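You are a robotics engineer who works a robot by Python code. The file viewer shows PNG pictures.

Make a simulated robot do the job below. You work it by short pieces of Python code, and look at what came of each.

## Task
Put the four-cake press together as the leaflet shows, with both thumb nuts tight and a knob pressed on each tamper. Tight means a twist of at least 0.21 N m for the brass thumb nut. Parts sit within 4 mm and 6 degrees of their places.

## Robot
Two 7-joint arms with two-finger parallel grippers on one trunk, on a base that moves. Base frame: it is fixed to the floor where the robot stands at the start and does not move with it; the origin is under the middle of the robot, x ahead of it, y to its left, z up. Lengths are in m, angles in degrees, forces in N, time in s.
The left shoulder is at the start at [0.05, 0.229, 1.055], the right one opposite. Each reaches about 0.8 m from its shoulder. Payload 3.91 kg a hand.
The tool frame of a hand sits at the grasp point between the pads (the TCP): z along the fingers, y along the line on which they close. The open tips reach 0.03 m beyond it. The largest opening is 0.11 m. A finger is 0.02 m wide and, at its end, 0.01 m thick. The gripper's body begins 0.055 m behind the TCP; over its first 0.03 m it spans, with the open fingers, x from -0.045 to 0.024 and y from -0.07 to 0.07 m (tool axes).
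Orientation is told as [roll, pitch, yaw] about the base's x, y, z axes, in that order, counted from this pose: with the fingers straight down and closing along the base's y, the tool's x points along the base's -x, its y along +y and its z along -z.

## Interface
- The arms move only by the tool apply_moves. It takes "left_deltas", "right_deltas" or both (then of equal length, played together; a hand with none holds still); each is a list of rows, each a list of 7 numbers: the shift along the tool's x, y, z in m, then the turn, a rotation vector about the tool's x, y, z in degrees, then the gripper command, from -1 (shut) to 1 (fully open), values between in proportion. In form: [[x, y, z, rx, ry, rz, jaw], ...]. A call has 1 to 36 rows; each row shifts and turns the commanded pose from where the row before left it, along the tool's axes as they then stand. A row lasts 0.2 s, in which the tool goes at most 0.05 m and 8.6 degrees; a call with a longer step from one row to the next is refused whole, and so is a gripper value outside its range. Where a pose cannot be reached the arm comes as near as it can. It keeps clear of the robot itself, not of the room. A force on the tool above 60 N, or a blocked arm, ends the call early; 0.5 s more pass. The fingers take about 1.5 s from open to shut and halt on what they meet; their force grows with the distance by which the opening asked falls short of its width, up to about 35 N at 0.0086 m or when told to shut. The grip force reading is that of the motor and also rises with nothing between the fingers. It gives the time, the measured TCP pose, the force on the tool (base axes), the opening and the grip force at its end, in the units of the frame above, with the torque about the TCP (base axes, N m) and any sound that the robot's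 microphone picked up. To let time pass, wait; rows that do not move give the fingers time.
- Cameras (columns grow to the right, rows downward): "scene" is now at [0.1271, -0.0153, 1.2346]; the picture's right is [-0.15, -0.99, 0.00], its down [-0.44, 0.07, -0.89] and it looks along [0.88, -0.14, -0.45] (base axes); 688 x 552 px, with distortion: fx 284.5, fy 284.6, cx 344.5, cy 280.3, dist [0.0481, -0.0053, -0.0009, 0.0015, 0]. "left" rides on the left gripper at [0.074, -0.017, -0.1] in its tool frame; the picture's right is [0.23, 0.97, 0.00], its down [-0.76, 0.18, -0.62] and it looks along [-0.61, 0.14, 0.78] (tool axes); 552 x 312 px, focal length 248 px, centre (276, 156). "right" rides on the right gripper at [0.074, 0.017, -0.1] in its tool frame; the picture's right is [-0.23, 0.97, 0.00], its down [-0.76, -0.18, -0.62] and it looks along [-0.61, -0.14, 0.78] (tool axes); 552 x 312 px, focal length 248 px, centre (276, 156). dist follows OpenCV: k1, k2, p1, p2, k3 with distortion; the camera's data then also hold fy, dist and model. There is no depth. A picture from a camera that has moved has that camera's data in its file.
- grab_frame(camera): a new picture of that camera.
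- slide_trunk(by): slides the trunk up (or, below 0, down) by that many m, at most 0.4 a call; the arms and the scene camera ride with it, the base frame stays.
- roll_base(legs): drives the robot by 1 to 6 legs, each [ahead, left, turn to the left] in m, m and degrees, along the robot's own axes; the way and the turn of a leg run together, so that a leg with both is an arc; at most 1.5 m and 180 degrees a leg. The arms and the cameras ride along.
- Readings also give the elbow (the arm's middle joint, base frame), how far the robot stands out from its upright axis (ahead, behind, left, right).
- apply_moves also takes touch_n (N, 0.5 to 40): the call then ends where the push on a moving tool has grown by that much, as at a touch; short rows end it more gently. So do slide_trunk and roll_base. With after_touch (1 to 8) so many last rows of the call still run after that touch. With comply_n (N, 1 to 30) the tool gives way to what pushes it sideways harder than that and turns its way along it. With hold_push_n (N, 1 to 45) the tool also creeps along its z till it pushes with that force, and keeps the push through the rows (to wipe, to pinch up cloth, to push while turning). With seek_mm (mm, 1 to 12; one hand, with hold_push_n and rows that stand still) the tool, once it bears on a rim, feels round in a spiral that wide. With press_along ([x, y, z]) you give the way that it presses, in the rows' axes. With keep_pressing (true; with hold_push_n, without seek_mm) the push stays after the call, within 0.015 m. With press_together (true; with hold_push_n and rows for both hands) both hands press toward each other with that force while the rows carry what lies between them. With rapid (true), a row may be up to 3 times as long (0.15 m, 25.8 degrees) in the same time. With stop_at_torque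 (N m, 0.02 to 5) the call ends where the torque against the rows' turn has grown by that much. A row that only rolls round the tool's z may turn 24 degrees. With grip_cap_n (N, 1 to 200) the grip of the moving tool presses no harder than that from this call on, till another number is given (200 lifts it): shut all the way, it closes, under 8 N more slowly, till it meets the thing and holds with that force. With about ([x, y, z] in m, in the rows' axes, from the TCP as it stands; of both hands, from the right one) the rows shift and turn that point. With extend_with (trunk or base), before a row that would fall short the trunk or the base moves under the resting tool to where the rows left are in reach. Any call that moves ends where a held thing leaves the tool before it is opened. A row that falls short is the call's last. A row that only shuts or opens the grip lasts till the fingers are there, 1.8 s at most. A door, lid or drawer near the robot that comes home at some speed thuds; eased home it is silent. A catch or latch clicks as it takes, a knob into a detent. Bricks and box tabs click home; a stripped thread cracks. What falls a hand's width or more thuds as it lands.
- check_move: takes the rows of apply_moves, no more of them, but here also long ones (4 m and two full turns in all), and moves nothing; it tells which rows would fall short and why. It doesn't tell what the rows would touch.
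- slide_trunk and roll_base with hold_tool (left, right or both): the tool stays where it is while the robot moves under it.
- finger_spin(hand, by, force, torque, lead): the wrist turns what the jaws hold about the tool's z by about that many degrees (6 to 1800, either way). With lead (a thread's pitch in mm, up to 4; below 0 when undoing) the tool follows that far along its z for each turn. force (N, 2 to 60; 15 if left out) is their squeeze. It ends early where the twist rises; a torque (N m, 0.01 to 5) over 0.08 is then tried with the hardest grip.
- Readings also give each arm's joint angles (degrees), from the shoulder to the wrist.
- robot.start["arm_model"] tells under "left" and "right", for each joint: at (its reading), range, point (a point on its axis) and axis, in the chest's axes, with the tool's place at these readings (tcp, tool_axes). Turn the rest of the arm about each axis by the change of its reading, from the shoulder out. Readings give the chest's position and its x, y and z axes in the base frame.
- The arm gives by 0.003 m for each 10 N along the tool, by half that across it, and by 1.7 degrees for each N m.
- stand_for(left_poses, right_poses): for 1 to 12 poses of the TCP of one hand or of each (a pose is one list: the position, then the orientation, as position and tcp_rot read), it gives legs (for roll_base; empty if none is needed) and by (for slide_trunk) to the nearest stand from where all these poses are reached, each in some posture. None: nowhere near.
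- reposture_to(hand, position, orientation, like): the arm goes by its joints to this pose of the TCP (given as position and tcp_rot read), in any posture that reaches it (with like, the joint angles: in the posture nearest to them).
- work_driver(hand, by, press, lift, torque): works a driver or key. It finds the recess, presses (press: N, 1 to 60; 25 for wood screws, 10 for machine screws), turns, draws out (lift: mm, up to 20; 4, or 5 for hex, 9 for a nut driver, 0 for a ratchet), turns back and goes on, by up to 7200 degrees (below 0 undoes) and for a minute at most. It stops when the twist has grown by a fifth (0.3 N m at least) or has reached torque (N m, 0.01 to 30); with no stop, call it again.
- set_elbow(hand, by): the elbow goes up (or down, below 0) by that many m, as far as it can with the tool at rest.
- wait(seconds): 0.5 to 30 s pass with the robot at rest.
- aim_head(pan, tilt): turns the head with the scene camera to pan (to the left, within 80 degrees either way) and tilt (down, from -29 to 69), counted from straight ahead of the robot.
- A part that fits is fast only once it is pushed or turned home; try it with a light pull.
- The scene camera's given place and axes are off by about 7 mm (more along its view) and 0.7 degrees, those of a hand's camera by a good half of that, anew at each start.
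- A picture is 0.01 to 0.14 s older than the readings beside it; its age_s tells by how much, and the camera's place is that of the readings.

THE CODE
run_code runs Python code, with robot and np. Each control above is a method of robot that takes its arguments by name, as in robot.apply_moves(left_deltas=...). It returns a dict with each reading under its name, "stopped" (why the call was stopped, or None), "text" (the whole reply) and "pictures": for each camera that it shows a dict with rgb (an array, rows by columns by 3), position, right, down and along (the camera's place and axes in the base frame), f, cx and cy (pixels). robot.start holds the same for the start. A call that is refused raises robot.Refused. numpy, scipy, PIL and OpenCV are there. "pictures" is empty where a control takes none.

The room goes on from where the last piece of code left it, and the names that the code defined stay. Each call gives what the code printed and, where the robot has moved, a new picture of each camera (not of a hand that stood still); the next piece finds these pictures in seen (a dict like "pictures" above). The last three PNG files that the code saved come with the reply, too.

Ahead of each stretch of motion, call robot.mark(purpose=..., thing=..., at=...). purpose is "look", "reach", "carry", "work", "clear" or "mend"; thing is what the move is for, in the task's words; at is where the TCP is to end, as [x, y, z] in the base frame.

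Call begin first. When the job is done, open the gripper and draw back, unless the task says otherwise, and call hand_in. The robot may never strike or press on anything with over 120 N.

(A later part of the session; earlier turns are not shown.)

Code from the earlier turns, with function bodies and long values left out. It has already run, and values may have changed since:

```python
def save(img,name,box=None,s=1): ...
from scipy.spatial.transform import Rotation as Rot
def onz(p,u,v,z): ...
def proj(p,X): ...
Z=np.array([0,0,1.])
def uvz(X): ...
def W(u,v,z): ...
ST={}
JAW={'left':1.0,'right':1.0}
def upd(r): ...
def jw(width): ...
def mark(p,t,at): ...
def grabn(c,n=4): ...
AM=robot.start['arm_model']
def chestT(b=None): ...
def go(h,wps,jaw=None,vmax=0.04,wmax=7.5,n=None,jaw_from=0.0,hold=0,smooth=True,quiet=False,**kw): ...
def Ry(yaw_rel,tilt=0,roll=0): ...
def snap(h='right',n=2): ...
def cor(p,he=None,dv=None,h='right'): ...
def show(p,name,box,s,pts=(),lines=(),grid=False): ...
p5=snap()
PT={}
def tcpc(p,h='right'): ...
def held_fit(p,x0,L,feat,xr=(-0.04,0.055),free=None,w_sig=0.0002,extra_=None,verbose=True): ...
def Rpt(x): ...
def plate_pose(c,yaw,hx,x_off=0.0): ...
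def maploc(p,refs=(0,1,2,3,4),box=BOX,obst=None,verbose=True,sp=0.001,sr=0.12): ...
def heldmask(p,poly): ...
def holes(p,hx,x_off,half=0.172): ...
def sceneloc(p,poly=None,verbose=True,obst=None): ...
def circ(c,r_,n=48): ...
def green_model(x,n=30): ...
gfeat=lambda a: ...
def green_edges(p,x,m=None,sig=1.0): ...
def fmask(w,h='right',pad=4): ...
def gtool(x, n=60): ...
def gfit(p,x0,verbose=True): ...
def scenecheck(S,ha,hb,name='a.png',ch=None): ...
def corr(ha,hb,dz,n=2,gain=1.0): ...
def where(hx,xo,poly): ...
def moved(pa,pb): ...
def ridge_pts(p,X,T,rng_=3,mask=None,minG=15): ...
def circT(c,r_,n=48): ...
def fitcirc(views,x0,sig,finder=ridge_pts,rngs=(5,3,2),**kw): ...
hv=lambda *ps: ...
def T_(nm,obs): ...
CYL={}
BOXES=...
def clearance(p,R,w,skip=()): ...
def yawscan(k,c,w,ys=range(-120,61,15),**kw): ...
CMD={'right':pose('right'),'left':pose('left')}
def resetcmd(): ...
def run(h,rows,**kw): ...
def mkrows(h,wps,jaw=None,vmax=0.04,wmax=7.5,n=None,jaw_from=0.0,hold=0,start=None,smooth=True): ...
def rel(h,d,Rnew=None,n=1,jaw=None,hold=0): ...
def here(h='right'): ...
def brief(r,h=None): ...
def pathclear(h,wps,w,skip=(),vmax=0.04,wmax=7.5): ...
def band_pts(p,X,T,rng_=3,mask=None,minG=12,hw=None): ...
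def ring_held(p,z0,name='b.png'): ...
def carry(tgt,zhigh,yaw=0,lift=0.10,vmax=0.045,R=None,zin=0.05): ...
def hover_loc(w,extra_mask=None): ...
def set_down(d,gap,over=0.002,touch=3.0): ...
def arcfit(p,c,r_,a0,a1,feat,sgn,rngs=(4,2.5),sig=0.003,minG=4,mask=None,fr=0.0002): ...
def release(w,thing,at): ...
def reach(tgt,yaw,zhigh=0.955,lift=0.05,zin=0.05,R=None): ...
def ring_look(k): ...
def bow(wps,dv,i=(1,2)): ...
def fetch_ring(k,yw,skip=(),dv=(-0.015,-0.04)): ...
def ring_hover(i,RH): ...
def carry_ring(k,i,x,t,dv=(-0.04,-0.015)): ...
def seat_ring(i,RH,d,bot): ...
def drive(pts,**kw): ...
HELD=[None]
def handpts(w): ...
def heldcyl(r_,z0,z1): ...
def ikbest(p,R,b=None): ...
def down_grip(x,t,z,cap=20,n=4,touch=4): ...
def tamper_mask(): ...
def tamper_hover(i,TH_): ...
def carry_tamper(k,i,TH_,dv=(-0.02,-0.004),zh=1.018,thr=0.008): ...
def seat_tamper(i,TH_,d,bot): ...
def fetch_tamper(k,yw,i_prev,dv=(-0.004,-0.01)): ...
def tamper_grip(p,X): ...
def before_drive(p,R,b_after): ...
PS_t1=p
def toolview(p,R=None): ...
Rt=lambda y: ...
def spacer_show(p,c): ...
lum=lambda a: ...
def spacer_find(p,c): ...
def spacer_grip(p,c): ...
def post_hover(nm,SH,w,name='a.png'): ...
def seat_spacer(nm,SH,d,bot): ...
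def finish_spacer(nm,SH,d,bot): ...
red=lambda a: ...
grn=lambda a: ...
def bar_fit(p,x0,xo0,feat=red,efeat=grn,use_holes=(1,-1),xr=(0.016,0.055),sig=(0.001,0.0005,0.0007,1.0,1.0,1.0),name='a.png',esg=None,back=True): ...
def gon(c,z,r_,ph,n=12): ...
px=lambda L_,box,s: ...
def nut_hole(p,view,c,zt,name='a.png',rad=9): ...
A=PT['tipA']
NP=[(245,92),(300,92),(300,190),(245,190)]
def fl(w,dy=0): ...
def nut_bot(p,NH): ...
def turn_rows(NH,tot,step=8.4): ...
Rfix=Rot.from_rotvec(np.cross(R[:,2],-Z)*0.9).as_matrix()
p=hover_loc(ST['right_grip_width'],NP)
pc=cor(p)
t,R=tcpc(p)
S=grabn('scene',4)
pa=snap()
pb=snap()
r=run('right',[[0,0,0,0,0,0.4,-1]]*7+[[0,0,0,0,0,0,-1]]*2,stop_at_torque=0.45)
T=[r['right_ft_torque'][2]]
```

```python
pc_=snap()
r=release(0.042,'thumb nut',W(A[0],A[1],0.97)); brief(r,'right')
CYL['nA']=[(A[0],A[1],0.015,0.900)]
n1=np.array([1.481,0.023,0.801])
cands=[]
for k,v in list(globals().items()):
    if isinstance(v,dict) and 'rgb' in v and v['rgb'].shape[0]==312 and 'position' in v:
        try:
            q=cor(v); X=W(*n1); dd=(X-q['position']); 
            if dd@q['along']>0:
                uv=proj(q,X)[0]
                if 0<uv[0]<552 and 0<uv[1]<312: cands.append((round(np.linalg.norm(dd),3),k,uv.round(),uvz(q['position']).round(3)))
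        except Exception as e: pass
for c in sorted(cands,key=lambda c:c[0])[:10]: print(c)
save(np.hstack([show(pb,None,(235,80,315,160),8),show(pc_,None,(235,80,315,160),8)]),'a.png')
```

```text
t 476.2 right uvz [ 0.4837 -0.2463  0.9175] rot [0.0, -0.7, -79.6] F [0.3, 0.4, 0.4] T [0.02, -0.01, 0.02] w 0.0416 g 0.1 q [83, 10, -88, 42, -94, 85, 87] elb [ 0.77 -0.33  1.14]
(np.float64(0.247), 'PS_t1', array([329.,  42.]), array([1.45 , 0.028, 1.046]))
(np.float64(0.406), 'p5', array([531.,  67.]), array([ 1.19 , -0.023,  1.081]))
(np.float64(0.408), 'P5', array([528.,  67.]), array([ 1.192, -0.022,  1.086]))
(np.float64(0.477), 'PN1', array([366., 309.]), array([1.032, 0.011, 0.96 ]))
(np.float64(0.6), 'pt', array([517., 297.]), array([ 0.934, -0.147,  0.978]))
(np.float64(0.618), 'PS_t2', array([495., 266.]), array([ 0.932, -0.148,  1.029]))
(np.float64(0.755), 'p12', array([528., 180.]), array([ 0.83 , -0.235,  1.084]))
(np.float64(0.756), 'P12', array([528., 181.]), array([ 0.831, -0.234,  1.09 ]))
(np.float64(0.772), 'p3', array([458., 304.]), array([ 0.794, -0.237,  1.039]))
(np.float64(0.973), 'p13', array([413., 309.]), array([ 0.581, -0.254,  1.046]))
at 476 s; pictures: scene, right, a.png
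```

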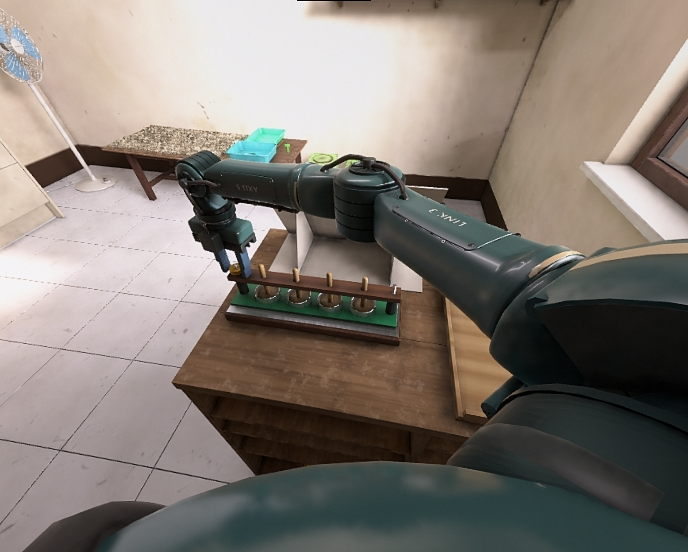

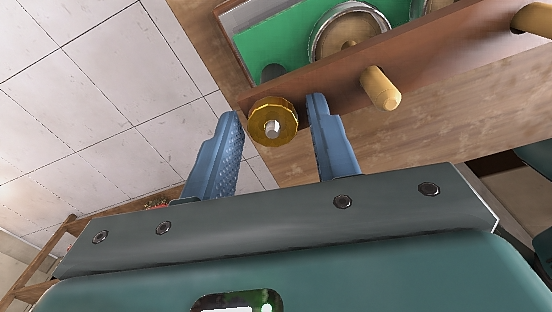

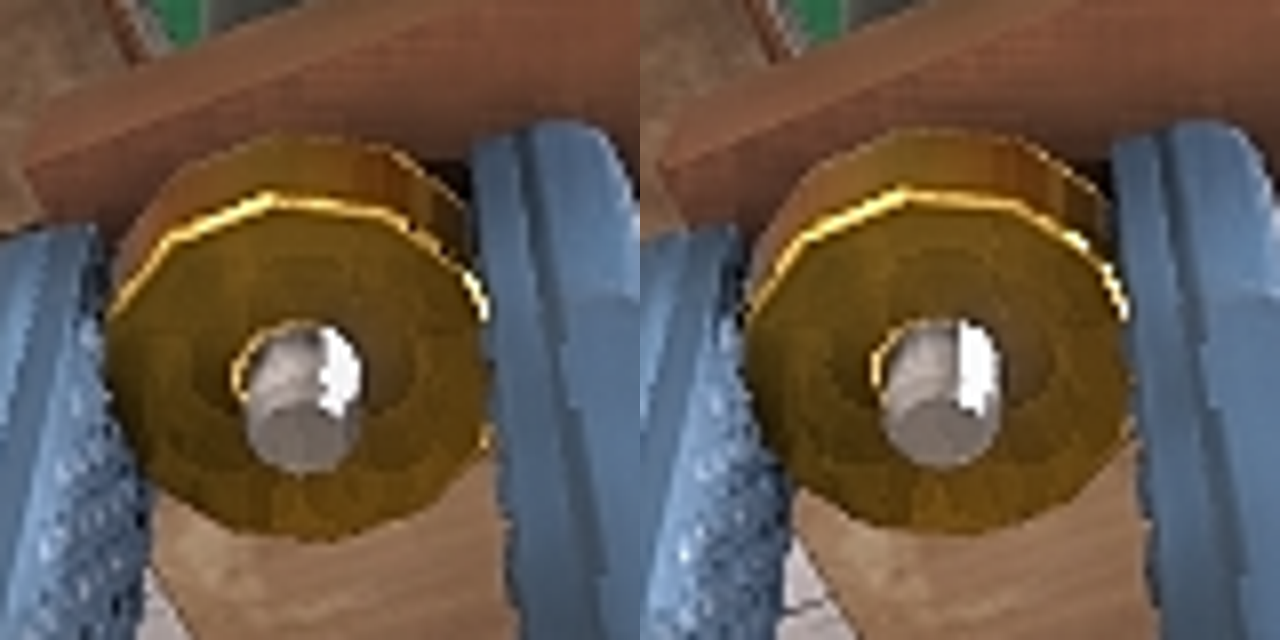

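```python
q=cor(PS_t1)
Lr=[proj(q,np.array([W(u_,v_,z_) for v_ in(-0.1,0.045)])) for u_,z_ in((1.508,0.814),(1.52,0.814),(1.508,0.787))]
show(PS_t1,'a.png',(250,0,450,150),6,lines=Lr+[proj(q,circ(n1,0.0146))])
show(PS_t1,'b.png',(0,0,552,312),2)
```

```text
at 476 s; pictures: a.png, b.png
```

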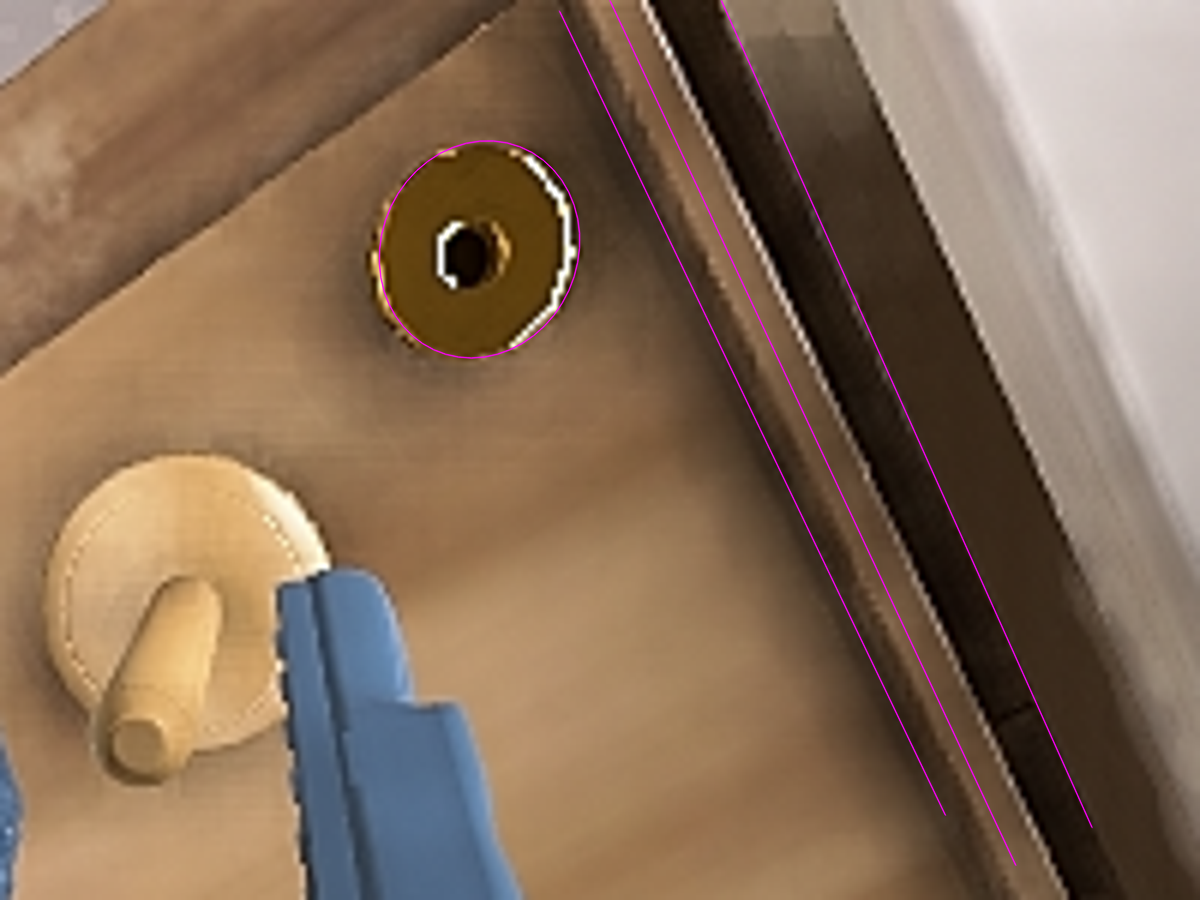

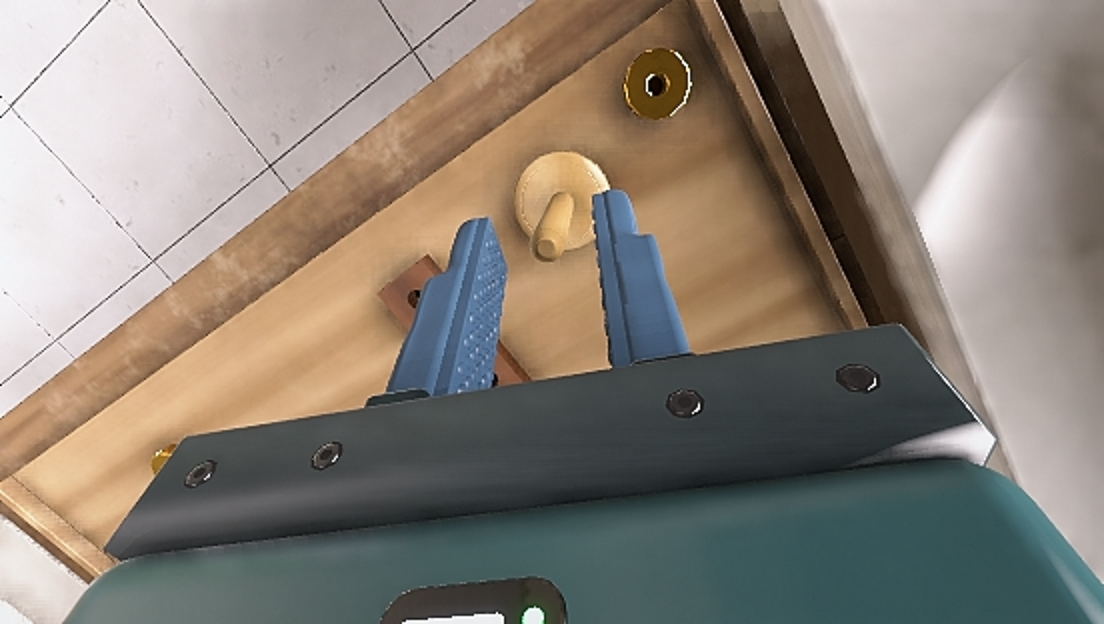

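```python
for nm,pts in (('floor',[(665,230),(800,500)]),('topin',[(690,230),(833,500)]),('topout',[(765,230),(890,500)])):
    print(nm,[[uvz(onz(q,a,b,z)).round(4).tolist() for z in(0.787,0.80,0.814)] for a,b in px(pts,(250,0),6)][0])
q5=cor(p5)
Lr=[proj(q5,np.array([W(u_,v_,z_) for v_ in(-0.1,0.045)])) for u_,z_ in((1.508,0.814),(1.508,0.80),(1.508,0.787))]
save(np.hstack([show(p5,None,(490,30,552,130),9,lines=Lr+[proj(q5,circ(n1,0.0146))]),show(p5,None,(490,30,552,130),9)]),'a.png')
show(PS_t1,'b.png',(330,20,400,90),14)
print(AM['right']['point'][1])
```

```text
floor [[1.5081, 0.01, 0.787], [1.5052, 0.0108, 0.8], [1.5021, 0.0118, 0.814]]
topin [[1.5113, 0.0079, 0.787], [1.5082, 0.0089, 0.8], [1.5049, 0.01, 0.814]]
topout [[1.5207, 0.0018, 0.787], [1.5172, 0.0031, 0.8], [1.5134, 0.0045, 0.814]]
[0.05, -0.229, 0.0]
at 476 s; pictures: a.png, b.png
```

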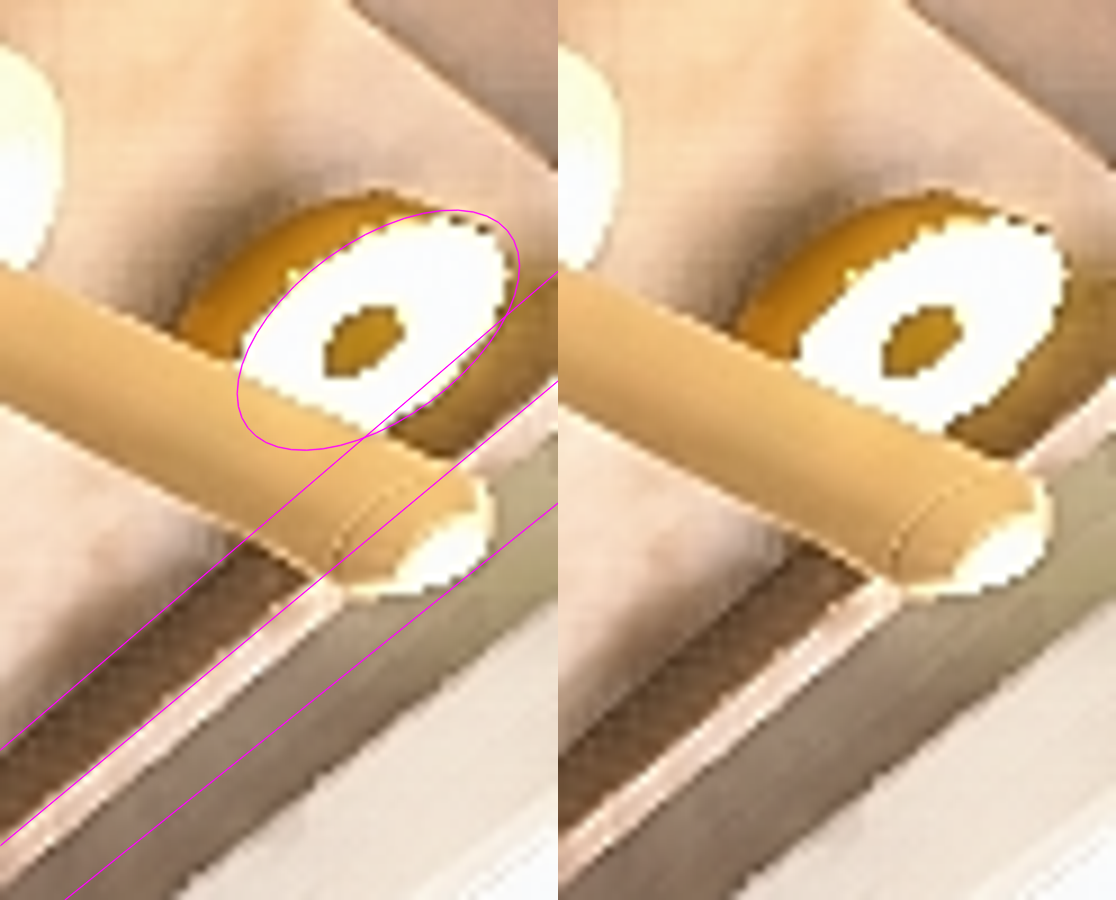

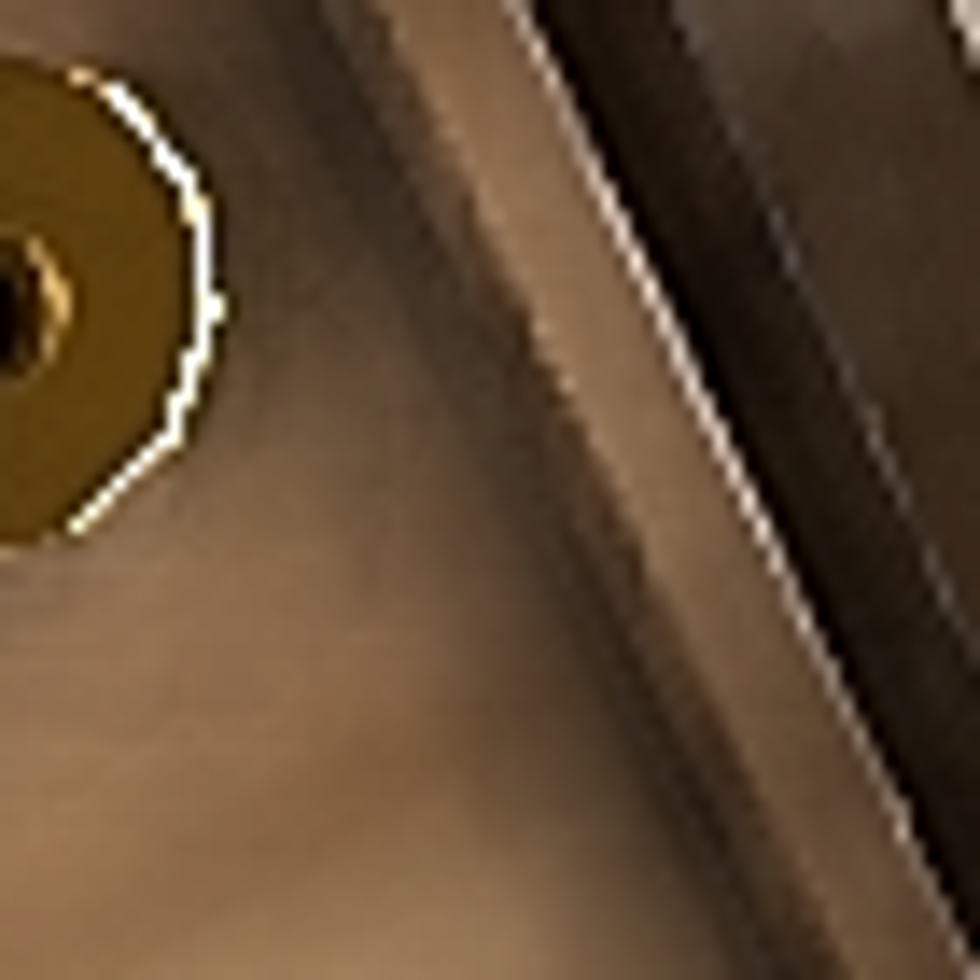

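```python
BOXES['rimR']=(1.508,1.517,-0.44,0.05,0.801)
n1=np.array([1.4803,0.0228,0.801]); CYL['n1']=[(n1[0],n1[1],0.015,0.801)]
def tilt_pose(c,phi,t,gx=-0.002,low=0.788):
    R=Ry(phi-180,tilt=-t); tr=np.radians(t)
    gz=0.03-((0.796-low)-(0.01+gx)*np.sin(tr))/np.cos(tr)
    return W(c[0],c[1],0.796)-R@np.array([gx,0,gz]),R,gz
for phi in(25,35,45):
  for t_ in(25,30,35,40):
    P_,R_,gz=tilt_pose(n1,phi,t_); cl=clearance(P_,R_,0.037,('n1',))
    out=[]
    for b in [(1.045,-0.769,140,1.175),(1.045,-0.769,140,1.12)]:
        c,C=chestT(b); out.append(round(np.linalg.norm(P_-0.19*R_[:,2]-(c+C@np.array([0.05,-0.229,0]))),3))
    print(phi,t_,'gz',round(gz,4),'clear',round(cl[0]*1000,1),cl[1],out)
vs=px([(85,72),(200,195),(215,310),(175,440),(70,530)],(330,20),14)
X=np.array([uvz(onz(q,a,b,0.801)) for a,b in vs]); print((np.degrees(np.arctan2(X[:,1]-n1[1],X[:,0]-n1[0]))%30).round())
```

```text
25 25 gz 0.0249 clear 3.8 rimR [np.float64(0.627), np.float64(0.613)]
25 30 gz 0.0254 clear 4.1 rimR [np.float64(0.617), np.float64(0.602)]
25 35 gz 0.0258 clear 4.6 rimR [np.float64(0.609), np.float64(0.593)]
25 40 gz 0.0263 clear 5.2 rimR [np.float64(0.602), np.float64(0.585)]
35 25 gz 0.0249 clear 0.7 rimR [np.float64(0.618), np.float64(0.604)]
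35 30 gz 0.0254 clear 0.9 rimR [np.float64(0.607), np.float64(0.592)]
35 35 gz 0.0258 clear 1.3 rimR [np.float64(0.597), np.float64(0.58)]
35 40 gz 0.0263 clear 1.9 rimR [np.float64(0.588), np.float64(0.571)]
45 25 gz 0.0249 clear 0.0 rimR [np.float64(0.612), np.float64(0.598)]
45 30 gz 0.0254 clear 0.0 rimR [np.float64(0.599), np.float64(0.584)]
45 35 gz 0.0258 clear 0.0 rimR [np.float64(0.588), np.float64(0.572)]
45 40 gz 0.0263 clear 0.0 rimR [np.float64(0.579), np.float64(0.561)]
[ 8. 26. 29. 27. 24.]
at 476 s; pictures: none, as the robot has not moved
```

```python
bB=(1.045,-0.769,137)
PG,RG,gz=tilt_pose(n1,30,38); print(uvz(PG),gz,clearance(PG,RG,0.037,('n1',)))
ikbest(PG,RG,(*bB,1.175)); ikbest(PG+0.04*Z,RG,(*bB,1.175))
B=PT['tipB']
for yaw in(0,-30,-60):
    R_=Ry(yaw,tilt=-38); P_=W(B[0],B[1],0.901)-R_@np.array([-0.002,0,gz]); print(yaw,clearance(P_,R_,0.04,('B','sB','barP'))); ikbest(P_,R_,(*bB,1.175))
ikbest(W(B[0],B[1],0.92),Ry(0),(*bB,1.175))
h0=here(); R0=CMD['right'][1]
wps=[(W(h0[0],h0[1],0.948),R0),(W(h0[0]+0.002,h0[1]-0.012,0.975),Ry(-100))]
pathclear('right',wps,0.042,skip=('nA','A','sA','barP'))
for u_ in(0.5,0.6,0.7): print(clearance(W(u_,-0.258,0.975),Ry(-100),0.042))
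```

```text
[1.4677 0.0156 0.8178] 0.0260981392914731 (np.float64(0.0031803638740381945), 'rimR')
  d 0.599 [([51, 75, -100, 31, -95, 43, 81], 29), ([21, 72, -40, 31, -124, 51, 77], 29)]
  d 0.586 [([30, 82, -60, 40, -113, 52, 82], 38), ([44, 83, -80, 40, -108, 50, 83], 38)]
0 (np.float64(0.047362841502897594), 'T3')
  d 0.396 [([36, 58, -40, 107, -109, 60, -9], 37), ([83, 66, -100, 107, -97, 37, -2], 37)]
-30 (np.float64(0.03543586701447405), 'T3')
  d 0.355 [([82, 63, -100, 116, -134, 51, 58], 28), ([65, 63, -80, 116, -135, 57, 51], 28)]
-60 (np.float64(0.023915459504470903), 'T3')
  d 0.357 [([98, 47, -120, 116, -137, 69, 102], 27), ([82, 51, -100, 116, -141, 76, 93], 23)]
  d 0.471 [([89, 43, -100, 87, -90, 79, 1], 36), ([102, 39, -120, 87, -79, 68, 0], 27)]
path clearance 18 T0 at [ 0.484 -0.246  0.926]
(np.float64(0.029481145423338816), 'T0')
(np.float64(0.028067280965374), 'T1')
(np.float64(0.02866851740318739), 'T2')
at 476 s; pictures: none, as the robot has not moved
```

```python
mark('clear','thumb nut',wps[-1][0])
r=go('right',wps,vmax=0.03)
mark('reach','thumb nut',PG)
r=drive([bB])
h0=here(); R0=CMD['right'][1]; print(h0)
ug=uvz(PG)
wps=[(W(h0[0]+0.1,h0[1]-0.01,0.977),Ry(-100)),(W(0.98,-0.25,0.975),Ry(-104)),(W(1.20,-0.15,0.95),Ry(-122,tilt=-12)),(W(1.41,-0.02,0.905),Ry(-146,tilt=-34)),(W(ug[0]-0.006,ug[1]-0.003,0.872),RG),(W(ug[0]-0.001,ug[1],0.85),RG)]
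pathclear('right',wps,0.042)
rows=mkrows('right',wps,jw(0.037),0.045,7.5,None,0.3,0,smooth=True); print(len(rows)); print(robot.check_move(right_deltas=rows[:36])['text'])
```

```text
t 477.4 right uvz [ 0.4869 -0.2588  0.9763] rot [-0.2, -0.1, -79.6] F [-0.3, -0.6, 0.2] T [0.03, -0.01, 0.01] w 0.0416 g 0.0 q [88, 13, -87, 50, -93, 90, 92] elb [ 0.78 -0.32  1.16]
t 479.6 right uvz [ 0.6781 -0.2704  0.9756] rot [0.1, 0.0, -77.5] F [-0.1, 0.3, -0.4] T [0.02, 0.01, -0.04] w 0.0416 g 0.0 q [88, 13, -87, 50, -93, 91, 92] elb [ 0.97 -0.32  1.16]
base [  1.0445  -0.769  137.0996   1.1748] [0.668, 0.295, 0.393, 0.341] None
[ 0.6781 -0.2704  0.9756]
path clearance 20 n1 at [1.467 0.016 0.85 ]
21
every row is in reach
at 480 s; pictures: scene, right, left
```

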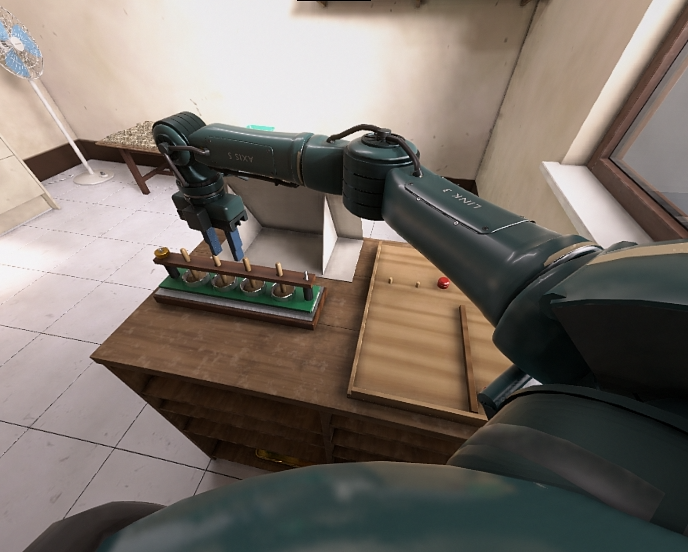

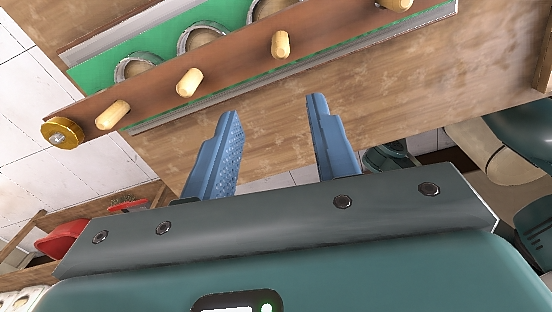

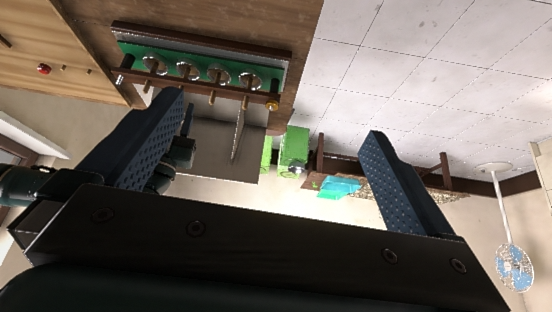

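```python
PST=hover_loc(0.0416)
r=go('right',wps,jaw=jw(0.037),vmax=0.045,jaw_from=0.3)
p=snap(); pc=cor(p); t,R=tcpc(p); print(uvz(t))
uv=proj(pc,W(*n1))[0]; print(uv)
Lr=[proj(pc,np.array([W(u_,v_,z_) for v_ in(-0.03,0.045)])) for u_,z_ in((1.508,0.80),(1.508,0.787))]
box=(int(uv[0])-60,max(0,int(uv[1])-70),int(uv[0])+70,int(uv[1])+60)
show(p,'a.png',box,7,lines=[proj(pc,gon(n1,0.801,0.0146,27))]+Lr)
```

```text
maploc n 199 rms mm 0.21 dv [ 1.99 -0.49 -0.43] [-0.02 -0.01 -0.02] sd [0.24 0.32 0.21] tcp [ 0.6782 -0.2716  0.9754]
t 484.8 right uvz [1.4641 0.0174 0.8509] rot [-0.1, 38.1, -129.8] F [-0.4, 0.0, -0.2] T [-0.02, -0.01, 0.0] w 0.0367 g 0.0 q [62, 81, -106, 39, -100, 46, 84] elb [ 1.33 -0.31  1.14]
[1.4648 0.0155 0.8504]
[281.457  123.5127]
at 485 s; pictures: scene, right, a.png
```

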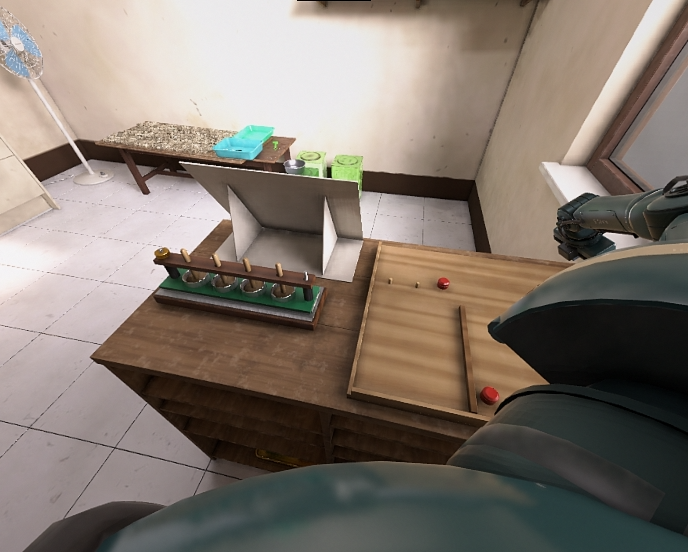

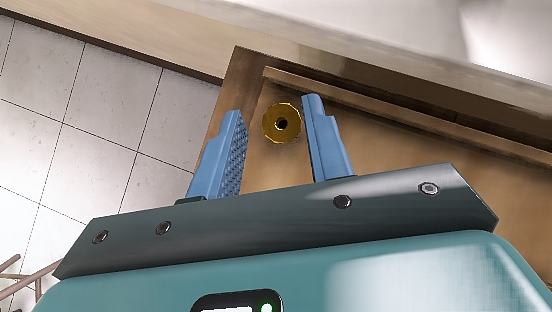

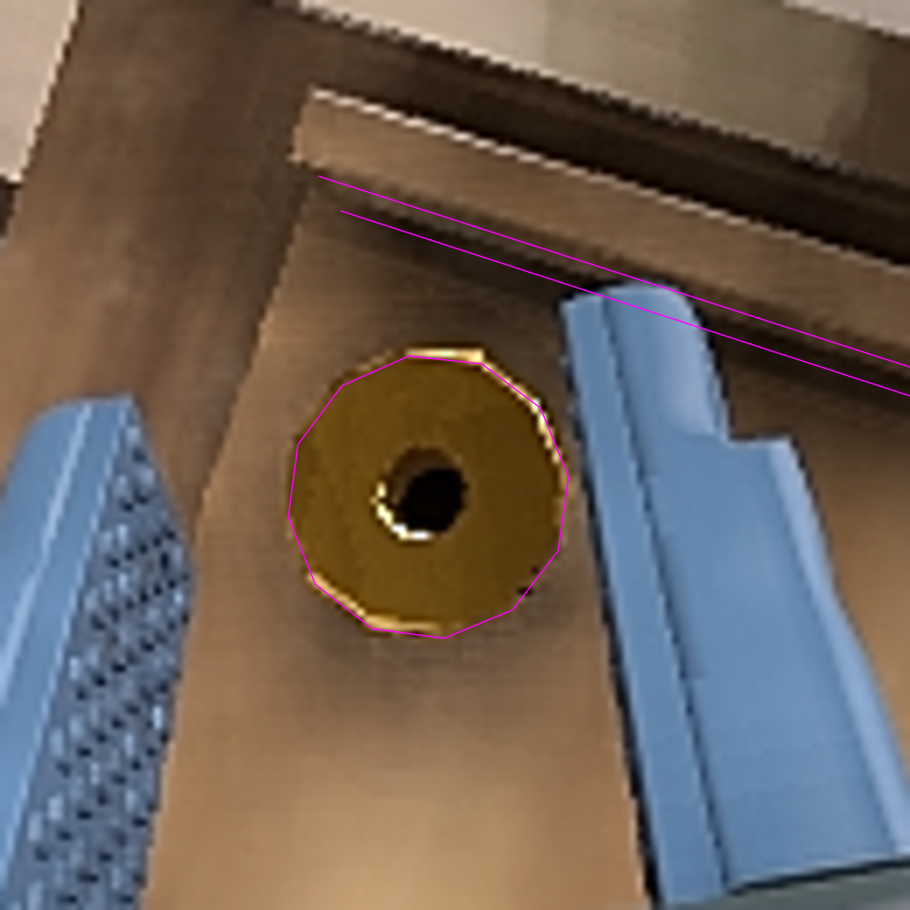

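```python
tu=uvz(t); d=ug-tu+np.array([-0.0003,0.0004,0.0003]); print(d*1000)
rows=rel('right',(d[0],d[1],-0.010),n=2)+rel('right',(0,0,d[2]+0.010),n=5)
r=run('right',rows,touch_n=3); brief(r,'right')
p=snap(); pc=cor(p); t,R=tcpc(p); print(uvz(t), (uvz(t)-ug)*1000)
uv=proj(pc,W(*n1))[0]; box=(int(uv[0])-60,max(0,int(uv[1])-70),int(uv[0])+70,int(uv[1])+60)
show(p,'a.png',box,7,lines=[proj(pc,gon(n1,0.801,0.0146,27))])
print('nut in tool',R.T@(W(n1[0],n1[1],0.796)-t)*1000)
```

```text
[  2.6165   0.445  -32.3429]
t 487.3 right uvz [1.4684 0.0156 0.8191] rot [-0.1, 38.1, -129.6] F [0.5, -0.4, 0.5] T [-0.04, 0.04, 0.0] w 0.0367 g 0.1 q [54, 75, -106, 30, -92, 42, 81] elb [ 1.31 -0.3   1.11]
[1.4666 0.0163 0.8184] [-1.1405  0.699   0.6353]
nut in tool [-2.0014  1.2203 26.9816]
at 487 s; pictures: scene, right, a.png
```

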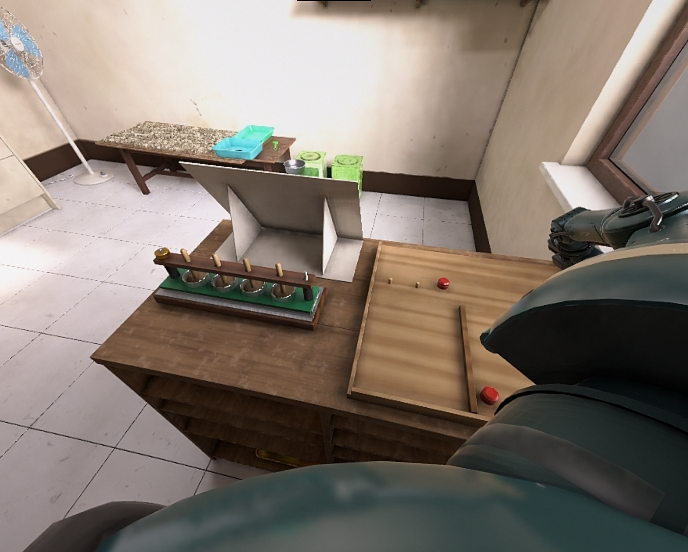

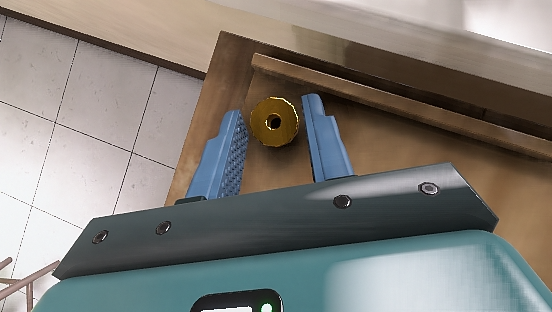

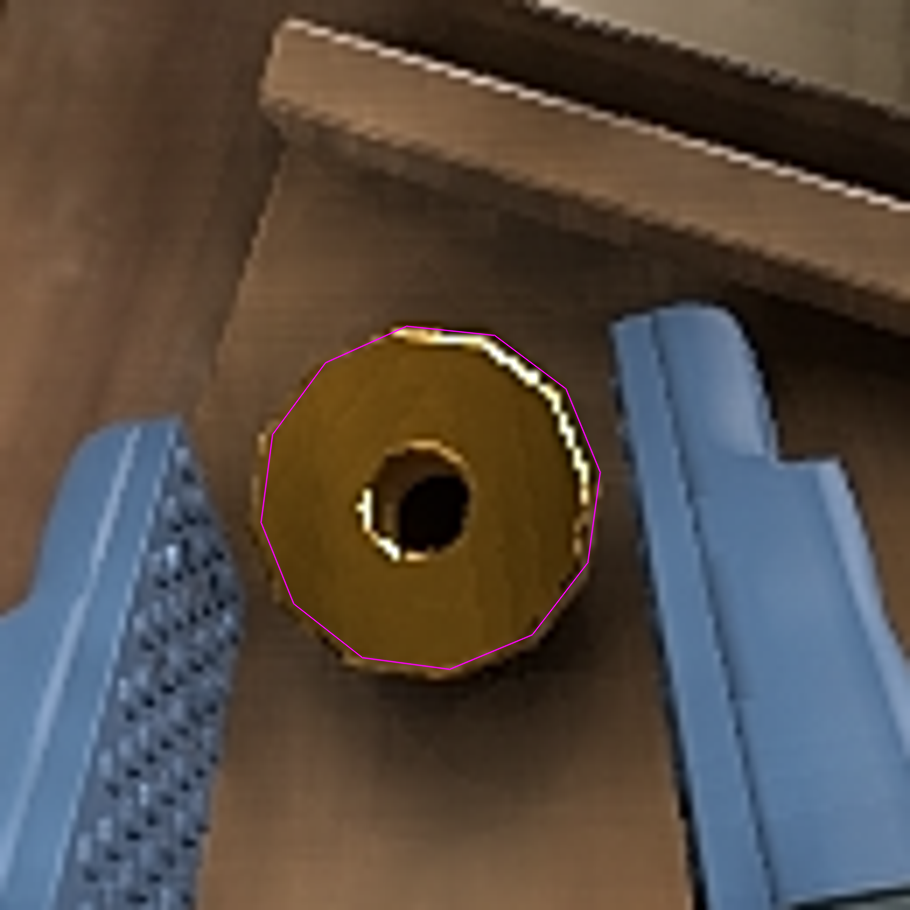

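```python
r=run('right',rel('right',(0,0,-0.0007),n=1,jaw=-1)+[[0,0,0,0,0,0,-1]],grip_cap_n=200); brief(r,'right')
p=snap(); PN1g=p; t,R=tcpc(p); zt=(uvz(ST['right_position'])[2]+uvz(t)[2])/2
RT=Ry(0,tilt=-38.1); tv=toolview(p,RT)
def nut_fit(p,view,c,z,name='a.png',extra=()):
    yel=lambda a:(a[...,0]+a[...,1])/2-a[...,2]
    x,c_,n_=arcfit(view,(c[0],c[1],z),0.0144,0,360,lambda a:a[...,2]-0.6*a[...,1],None,rngs=(4,2.5),minG=2,fr=0.0004); print('nut',(x*1000).round(2),c_,n_)
    uv=proj(view,W(x[0],x[1],z))[0]
    show(p,name,(int(uv[0])-40,int(uv[1])-40,int(uv[0])+40,int(uv[1])+40),11,lines=[proj(view,circ((x[0],x[1],z),x[2])),proj(view,circ((x[0],x[1],z),0.0048)),proj(view,circ((x[0],x[1],z-0.014),0.0048))]+list(extra))
    return np.array([x[0],x[1],z])
g0=uvz(RT@np.array([-0.0024,0,0.0265])); print(g0,0.801-zt)
NH1=nut_fit(p,tv,g0,0.801-zt)
```

```text
t 488.1 right uvz [1.4683 0.0148 0.8182] rot [-0.1, 38.1, -129.6] F [0.5, 0.9, 1.0] T [-0.01, -0.01, 0.02] w 0.0287 g 35.0 q [54, 75, -106, 30, -92, 42, 81] elb [ 1.31 -0.3   1.11]
[-0.0145 -0.     -0.0223] -0.017482771309312084
nut [-14.78  -0.24  14.25] 37.2 36
at 488 s; pictures: scene, right, a.png
```

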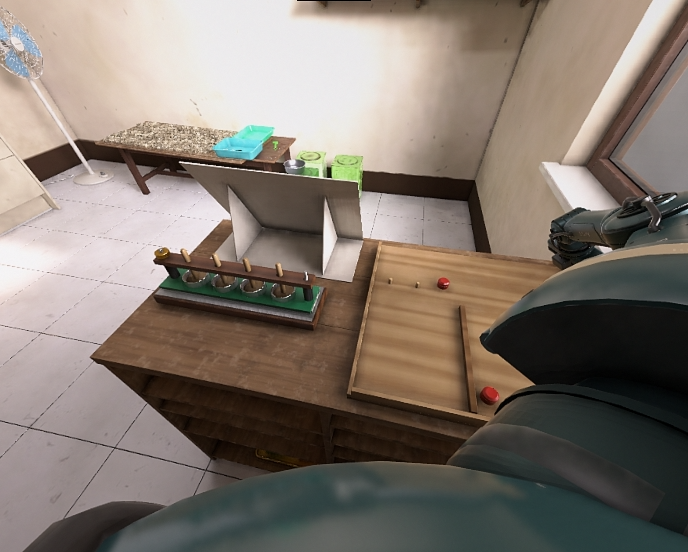

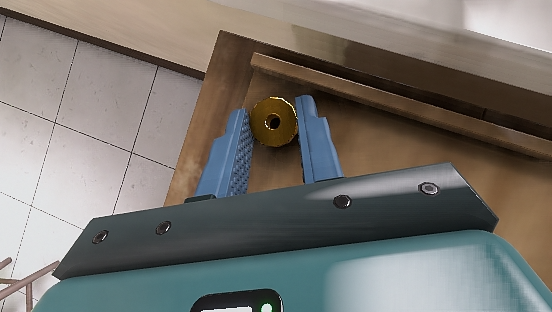

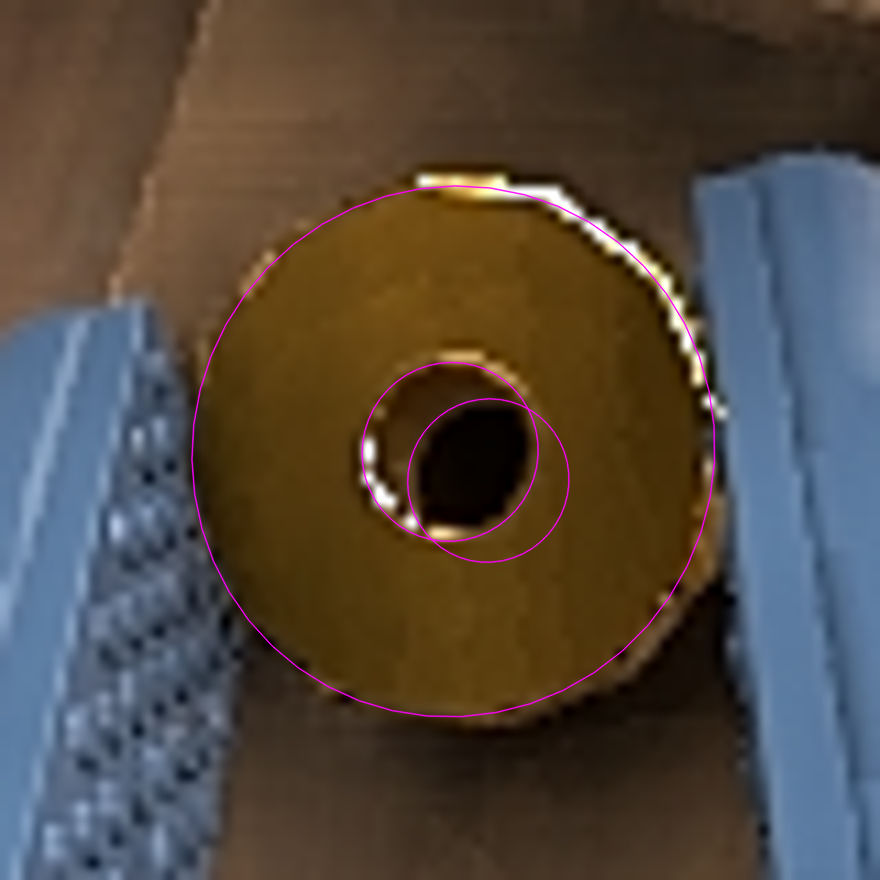

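```python
CYL.pop('n1',None); NH1=np.array([-0.0149,-0.0004,-0.0175])
B=PT['tipB']; gB=RT.T@W(*NH1); print(gB)
HELD[0]=np.array([RT.T@W(NH1[0]+0.015*np.cos(a),NH1[1]+0.015*np.sin(a),z) for a in np.linspace(0,6.28,24) for z in(-0.0175,-0.0315)])
h0=here(); R0=CMD['right'][1]; tB=np.array([B[0]-0.0003-NH1[0],B[1]-NH1[1],B[2]+0.0315+0.006])
wps=[(W(h0[0]-0.001,h0[1],h0[2]+0.025),R0),(W(h0[0]-0.012,h0[1]-0.008,h0[2]+0.05),R0),(W(1.39,-0.03,0.90),Ry(-133,tilt=-32)),(W(1.2,-0.12,0.94),Ry(-80,tilt=-22)),(W(1.0,-0.205,0.962),Ry(-25,tilt=-28)),(W(0.885,-0.24,0.966),Ry(-3,tilt=-37)),(W(tB[0]+0.004,tB[1],0.959),RT),(W(*tB),RT)]
pathclear('right',wps,0.03,skip=('B',))
mark('carry','thumb nut',W(tB[0],tB[1],0.923))
r=go('right',wps,vmax=0.045)
p=hover_loc(0.029,NP); pc=cor(p); t,R=tcpc(p); tv=toolview(p,RT)
NHb=nut_fit(p,tv,NH1,NH1[2],extra=[proj(pc,circ(B,0.003))])
top=uvz(t+R@RT.T@W(*NHb)); print((top-B)*1000, np.degrees(uvz(R@RT.T@Z)[:2]))
```

```text
[ 0.0009 -0.0004  0.023 ]
path clearance 11 rimR at [1.468 0.016 0.829]
t 493.4 right uvz [ 0.8445 -0.2429  0.9463] rot [-0.2, 38.3, 20.3] F [0.2, -0.7, -1.6] T [0.01, 0.0, -0.01] w 0.0287 g 34.8 q [79, 67, -91, 108, -95, 43, -3] elb [ 1.25 -0.27  1.14]
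maploc n 137 rms mm 0.24 dv [ 1.62  0.02 -0.8 ] [-0.02  0.    0.02] sd [0.42 0.31 0.43] tcp [ 0.8446 -0.2425  0.945 ]
nut [-15.04  -0.11  13.94] 35.1 36
[ 0.5826  0.8875 20.1709] [0.2843 0.2306]
at 493 s; pictures: scene, right, a.png
```

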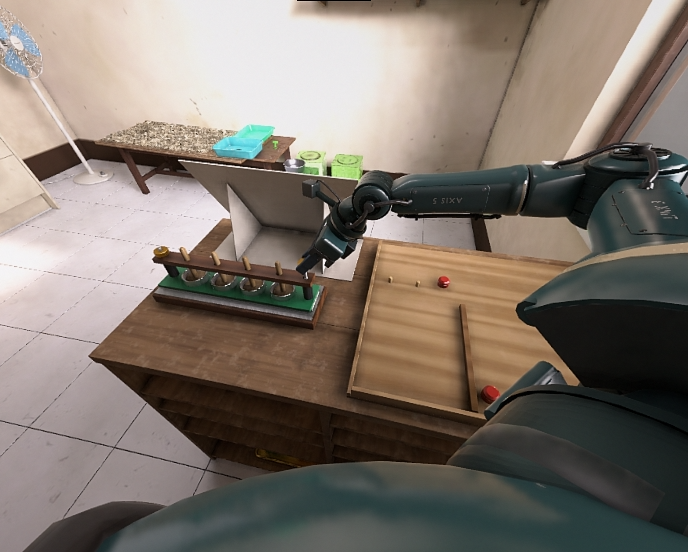

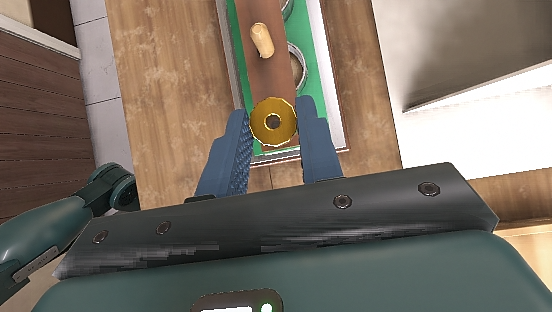

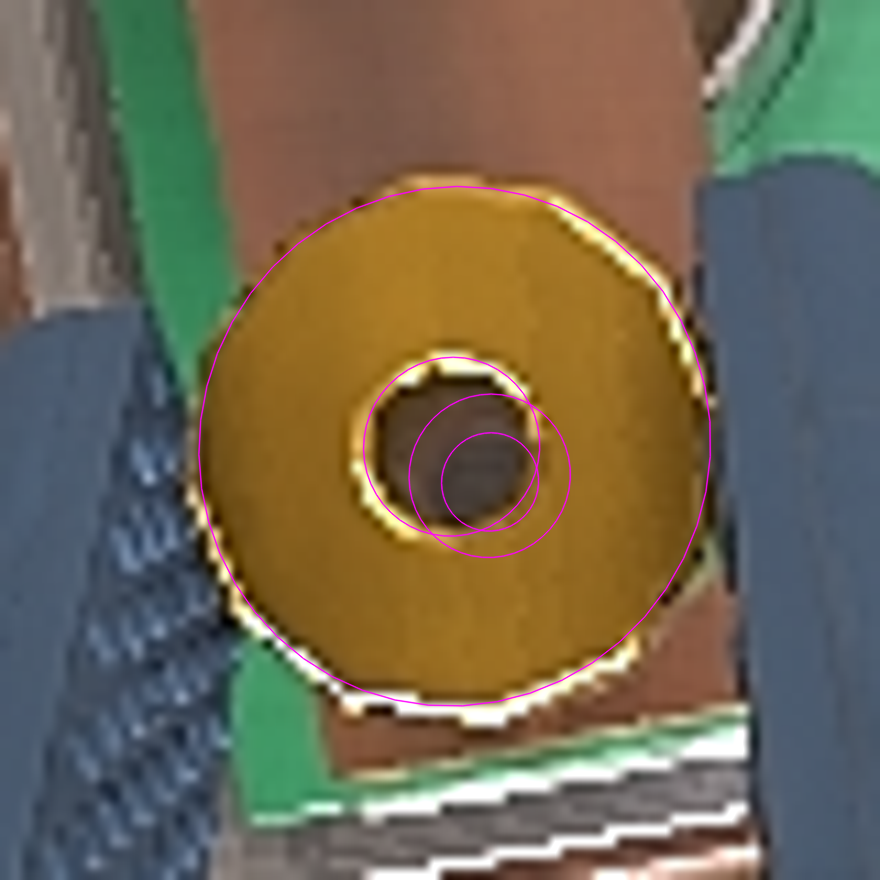

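```python
rows=rel('right',(-0.0009,-0.0006,-0.002),n=1,hold=1)+rel('right',(0,0,-0.008),n=3)+rel('right',(0,0,-0.0155),n=6)
r=run('right',rows,touch_n=3.5); brief(r,'right')
p=hover_loc(0.029,NP); pc=cor(p); t,R=tcpc(p); tv=toolview(p,RT)
NHb=nut_fit(p,tv,NH1,NH1[2],extra=[proj(pc,circ(B,0.003))])
top=uvz(t+R@RT.T@W(*NHb)); print(top,(top-B)*1000, np.degrees(uvz(R@RT.T@Z)[:2]))
```

```text
t 496.1 right uvz [ 0.8414 -0.2423  0.924 ] rot [-0.1, 38.3, 20.3] F [0.2, 0.2, -0.5] T [-0.01, 0.06, 0.01] w 0.0287 g 35.2 q [76, 67, -92, 107, -97, 40, -3] elb [ 1.25 -0.27  1.14]
  > stopped in row 11 (right hand): the force on the tool changed by as much as was asked; the commanded pose now lies on the row's line, as far along as the tool got
maploc n 132 rms mm 0.15 dv [-0.41 -0.03 -0.91] [-0.05  0.04 -0.04] sd [0.39 0.29 0.43] tcp [ 0.844  -0.2434  0.9231]
nut [-15.16  -0.11  13.82] 36.1 36
[ 0.8287 -0.2436  0.9057] [-0.1663  0.0324 -1.6806] [0.215 0.182]
at 496 s; pictures: scene, right, a.png
```

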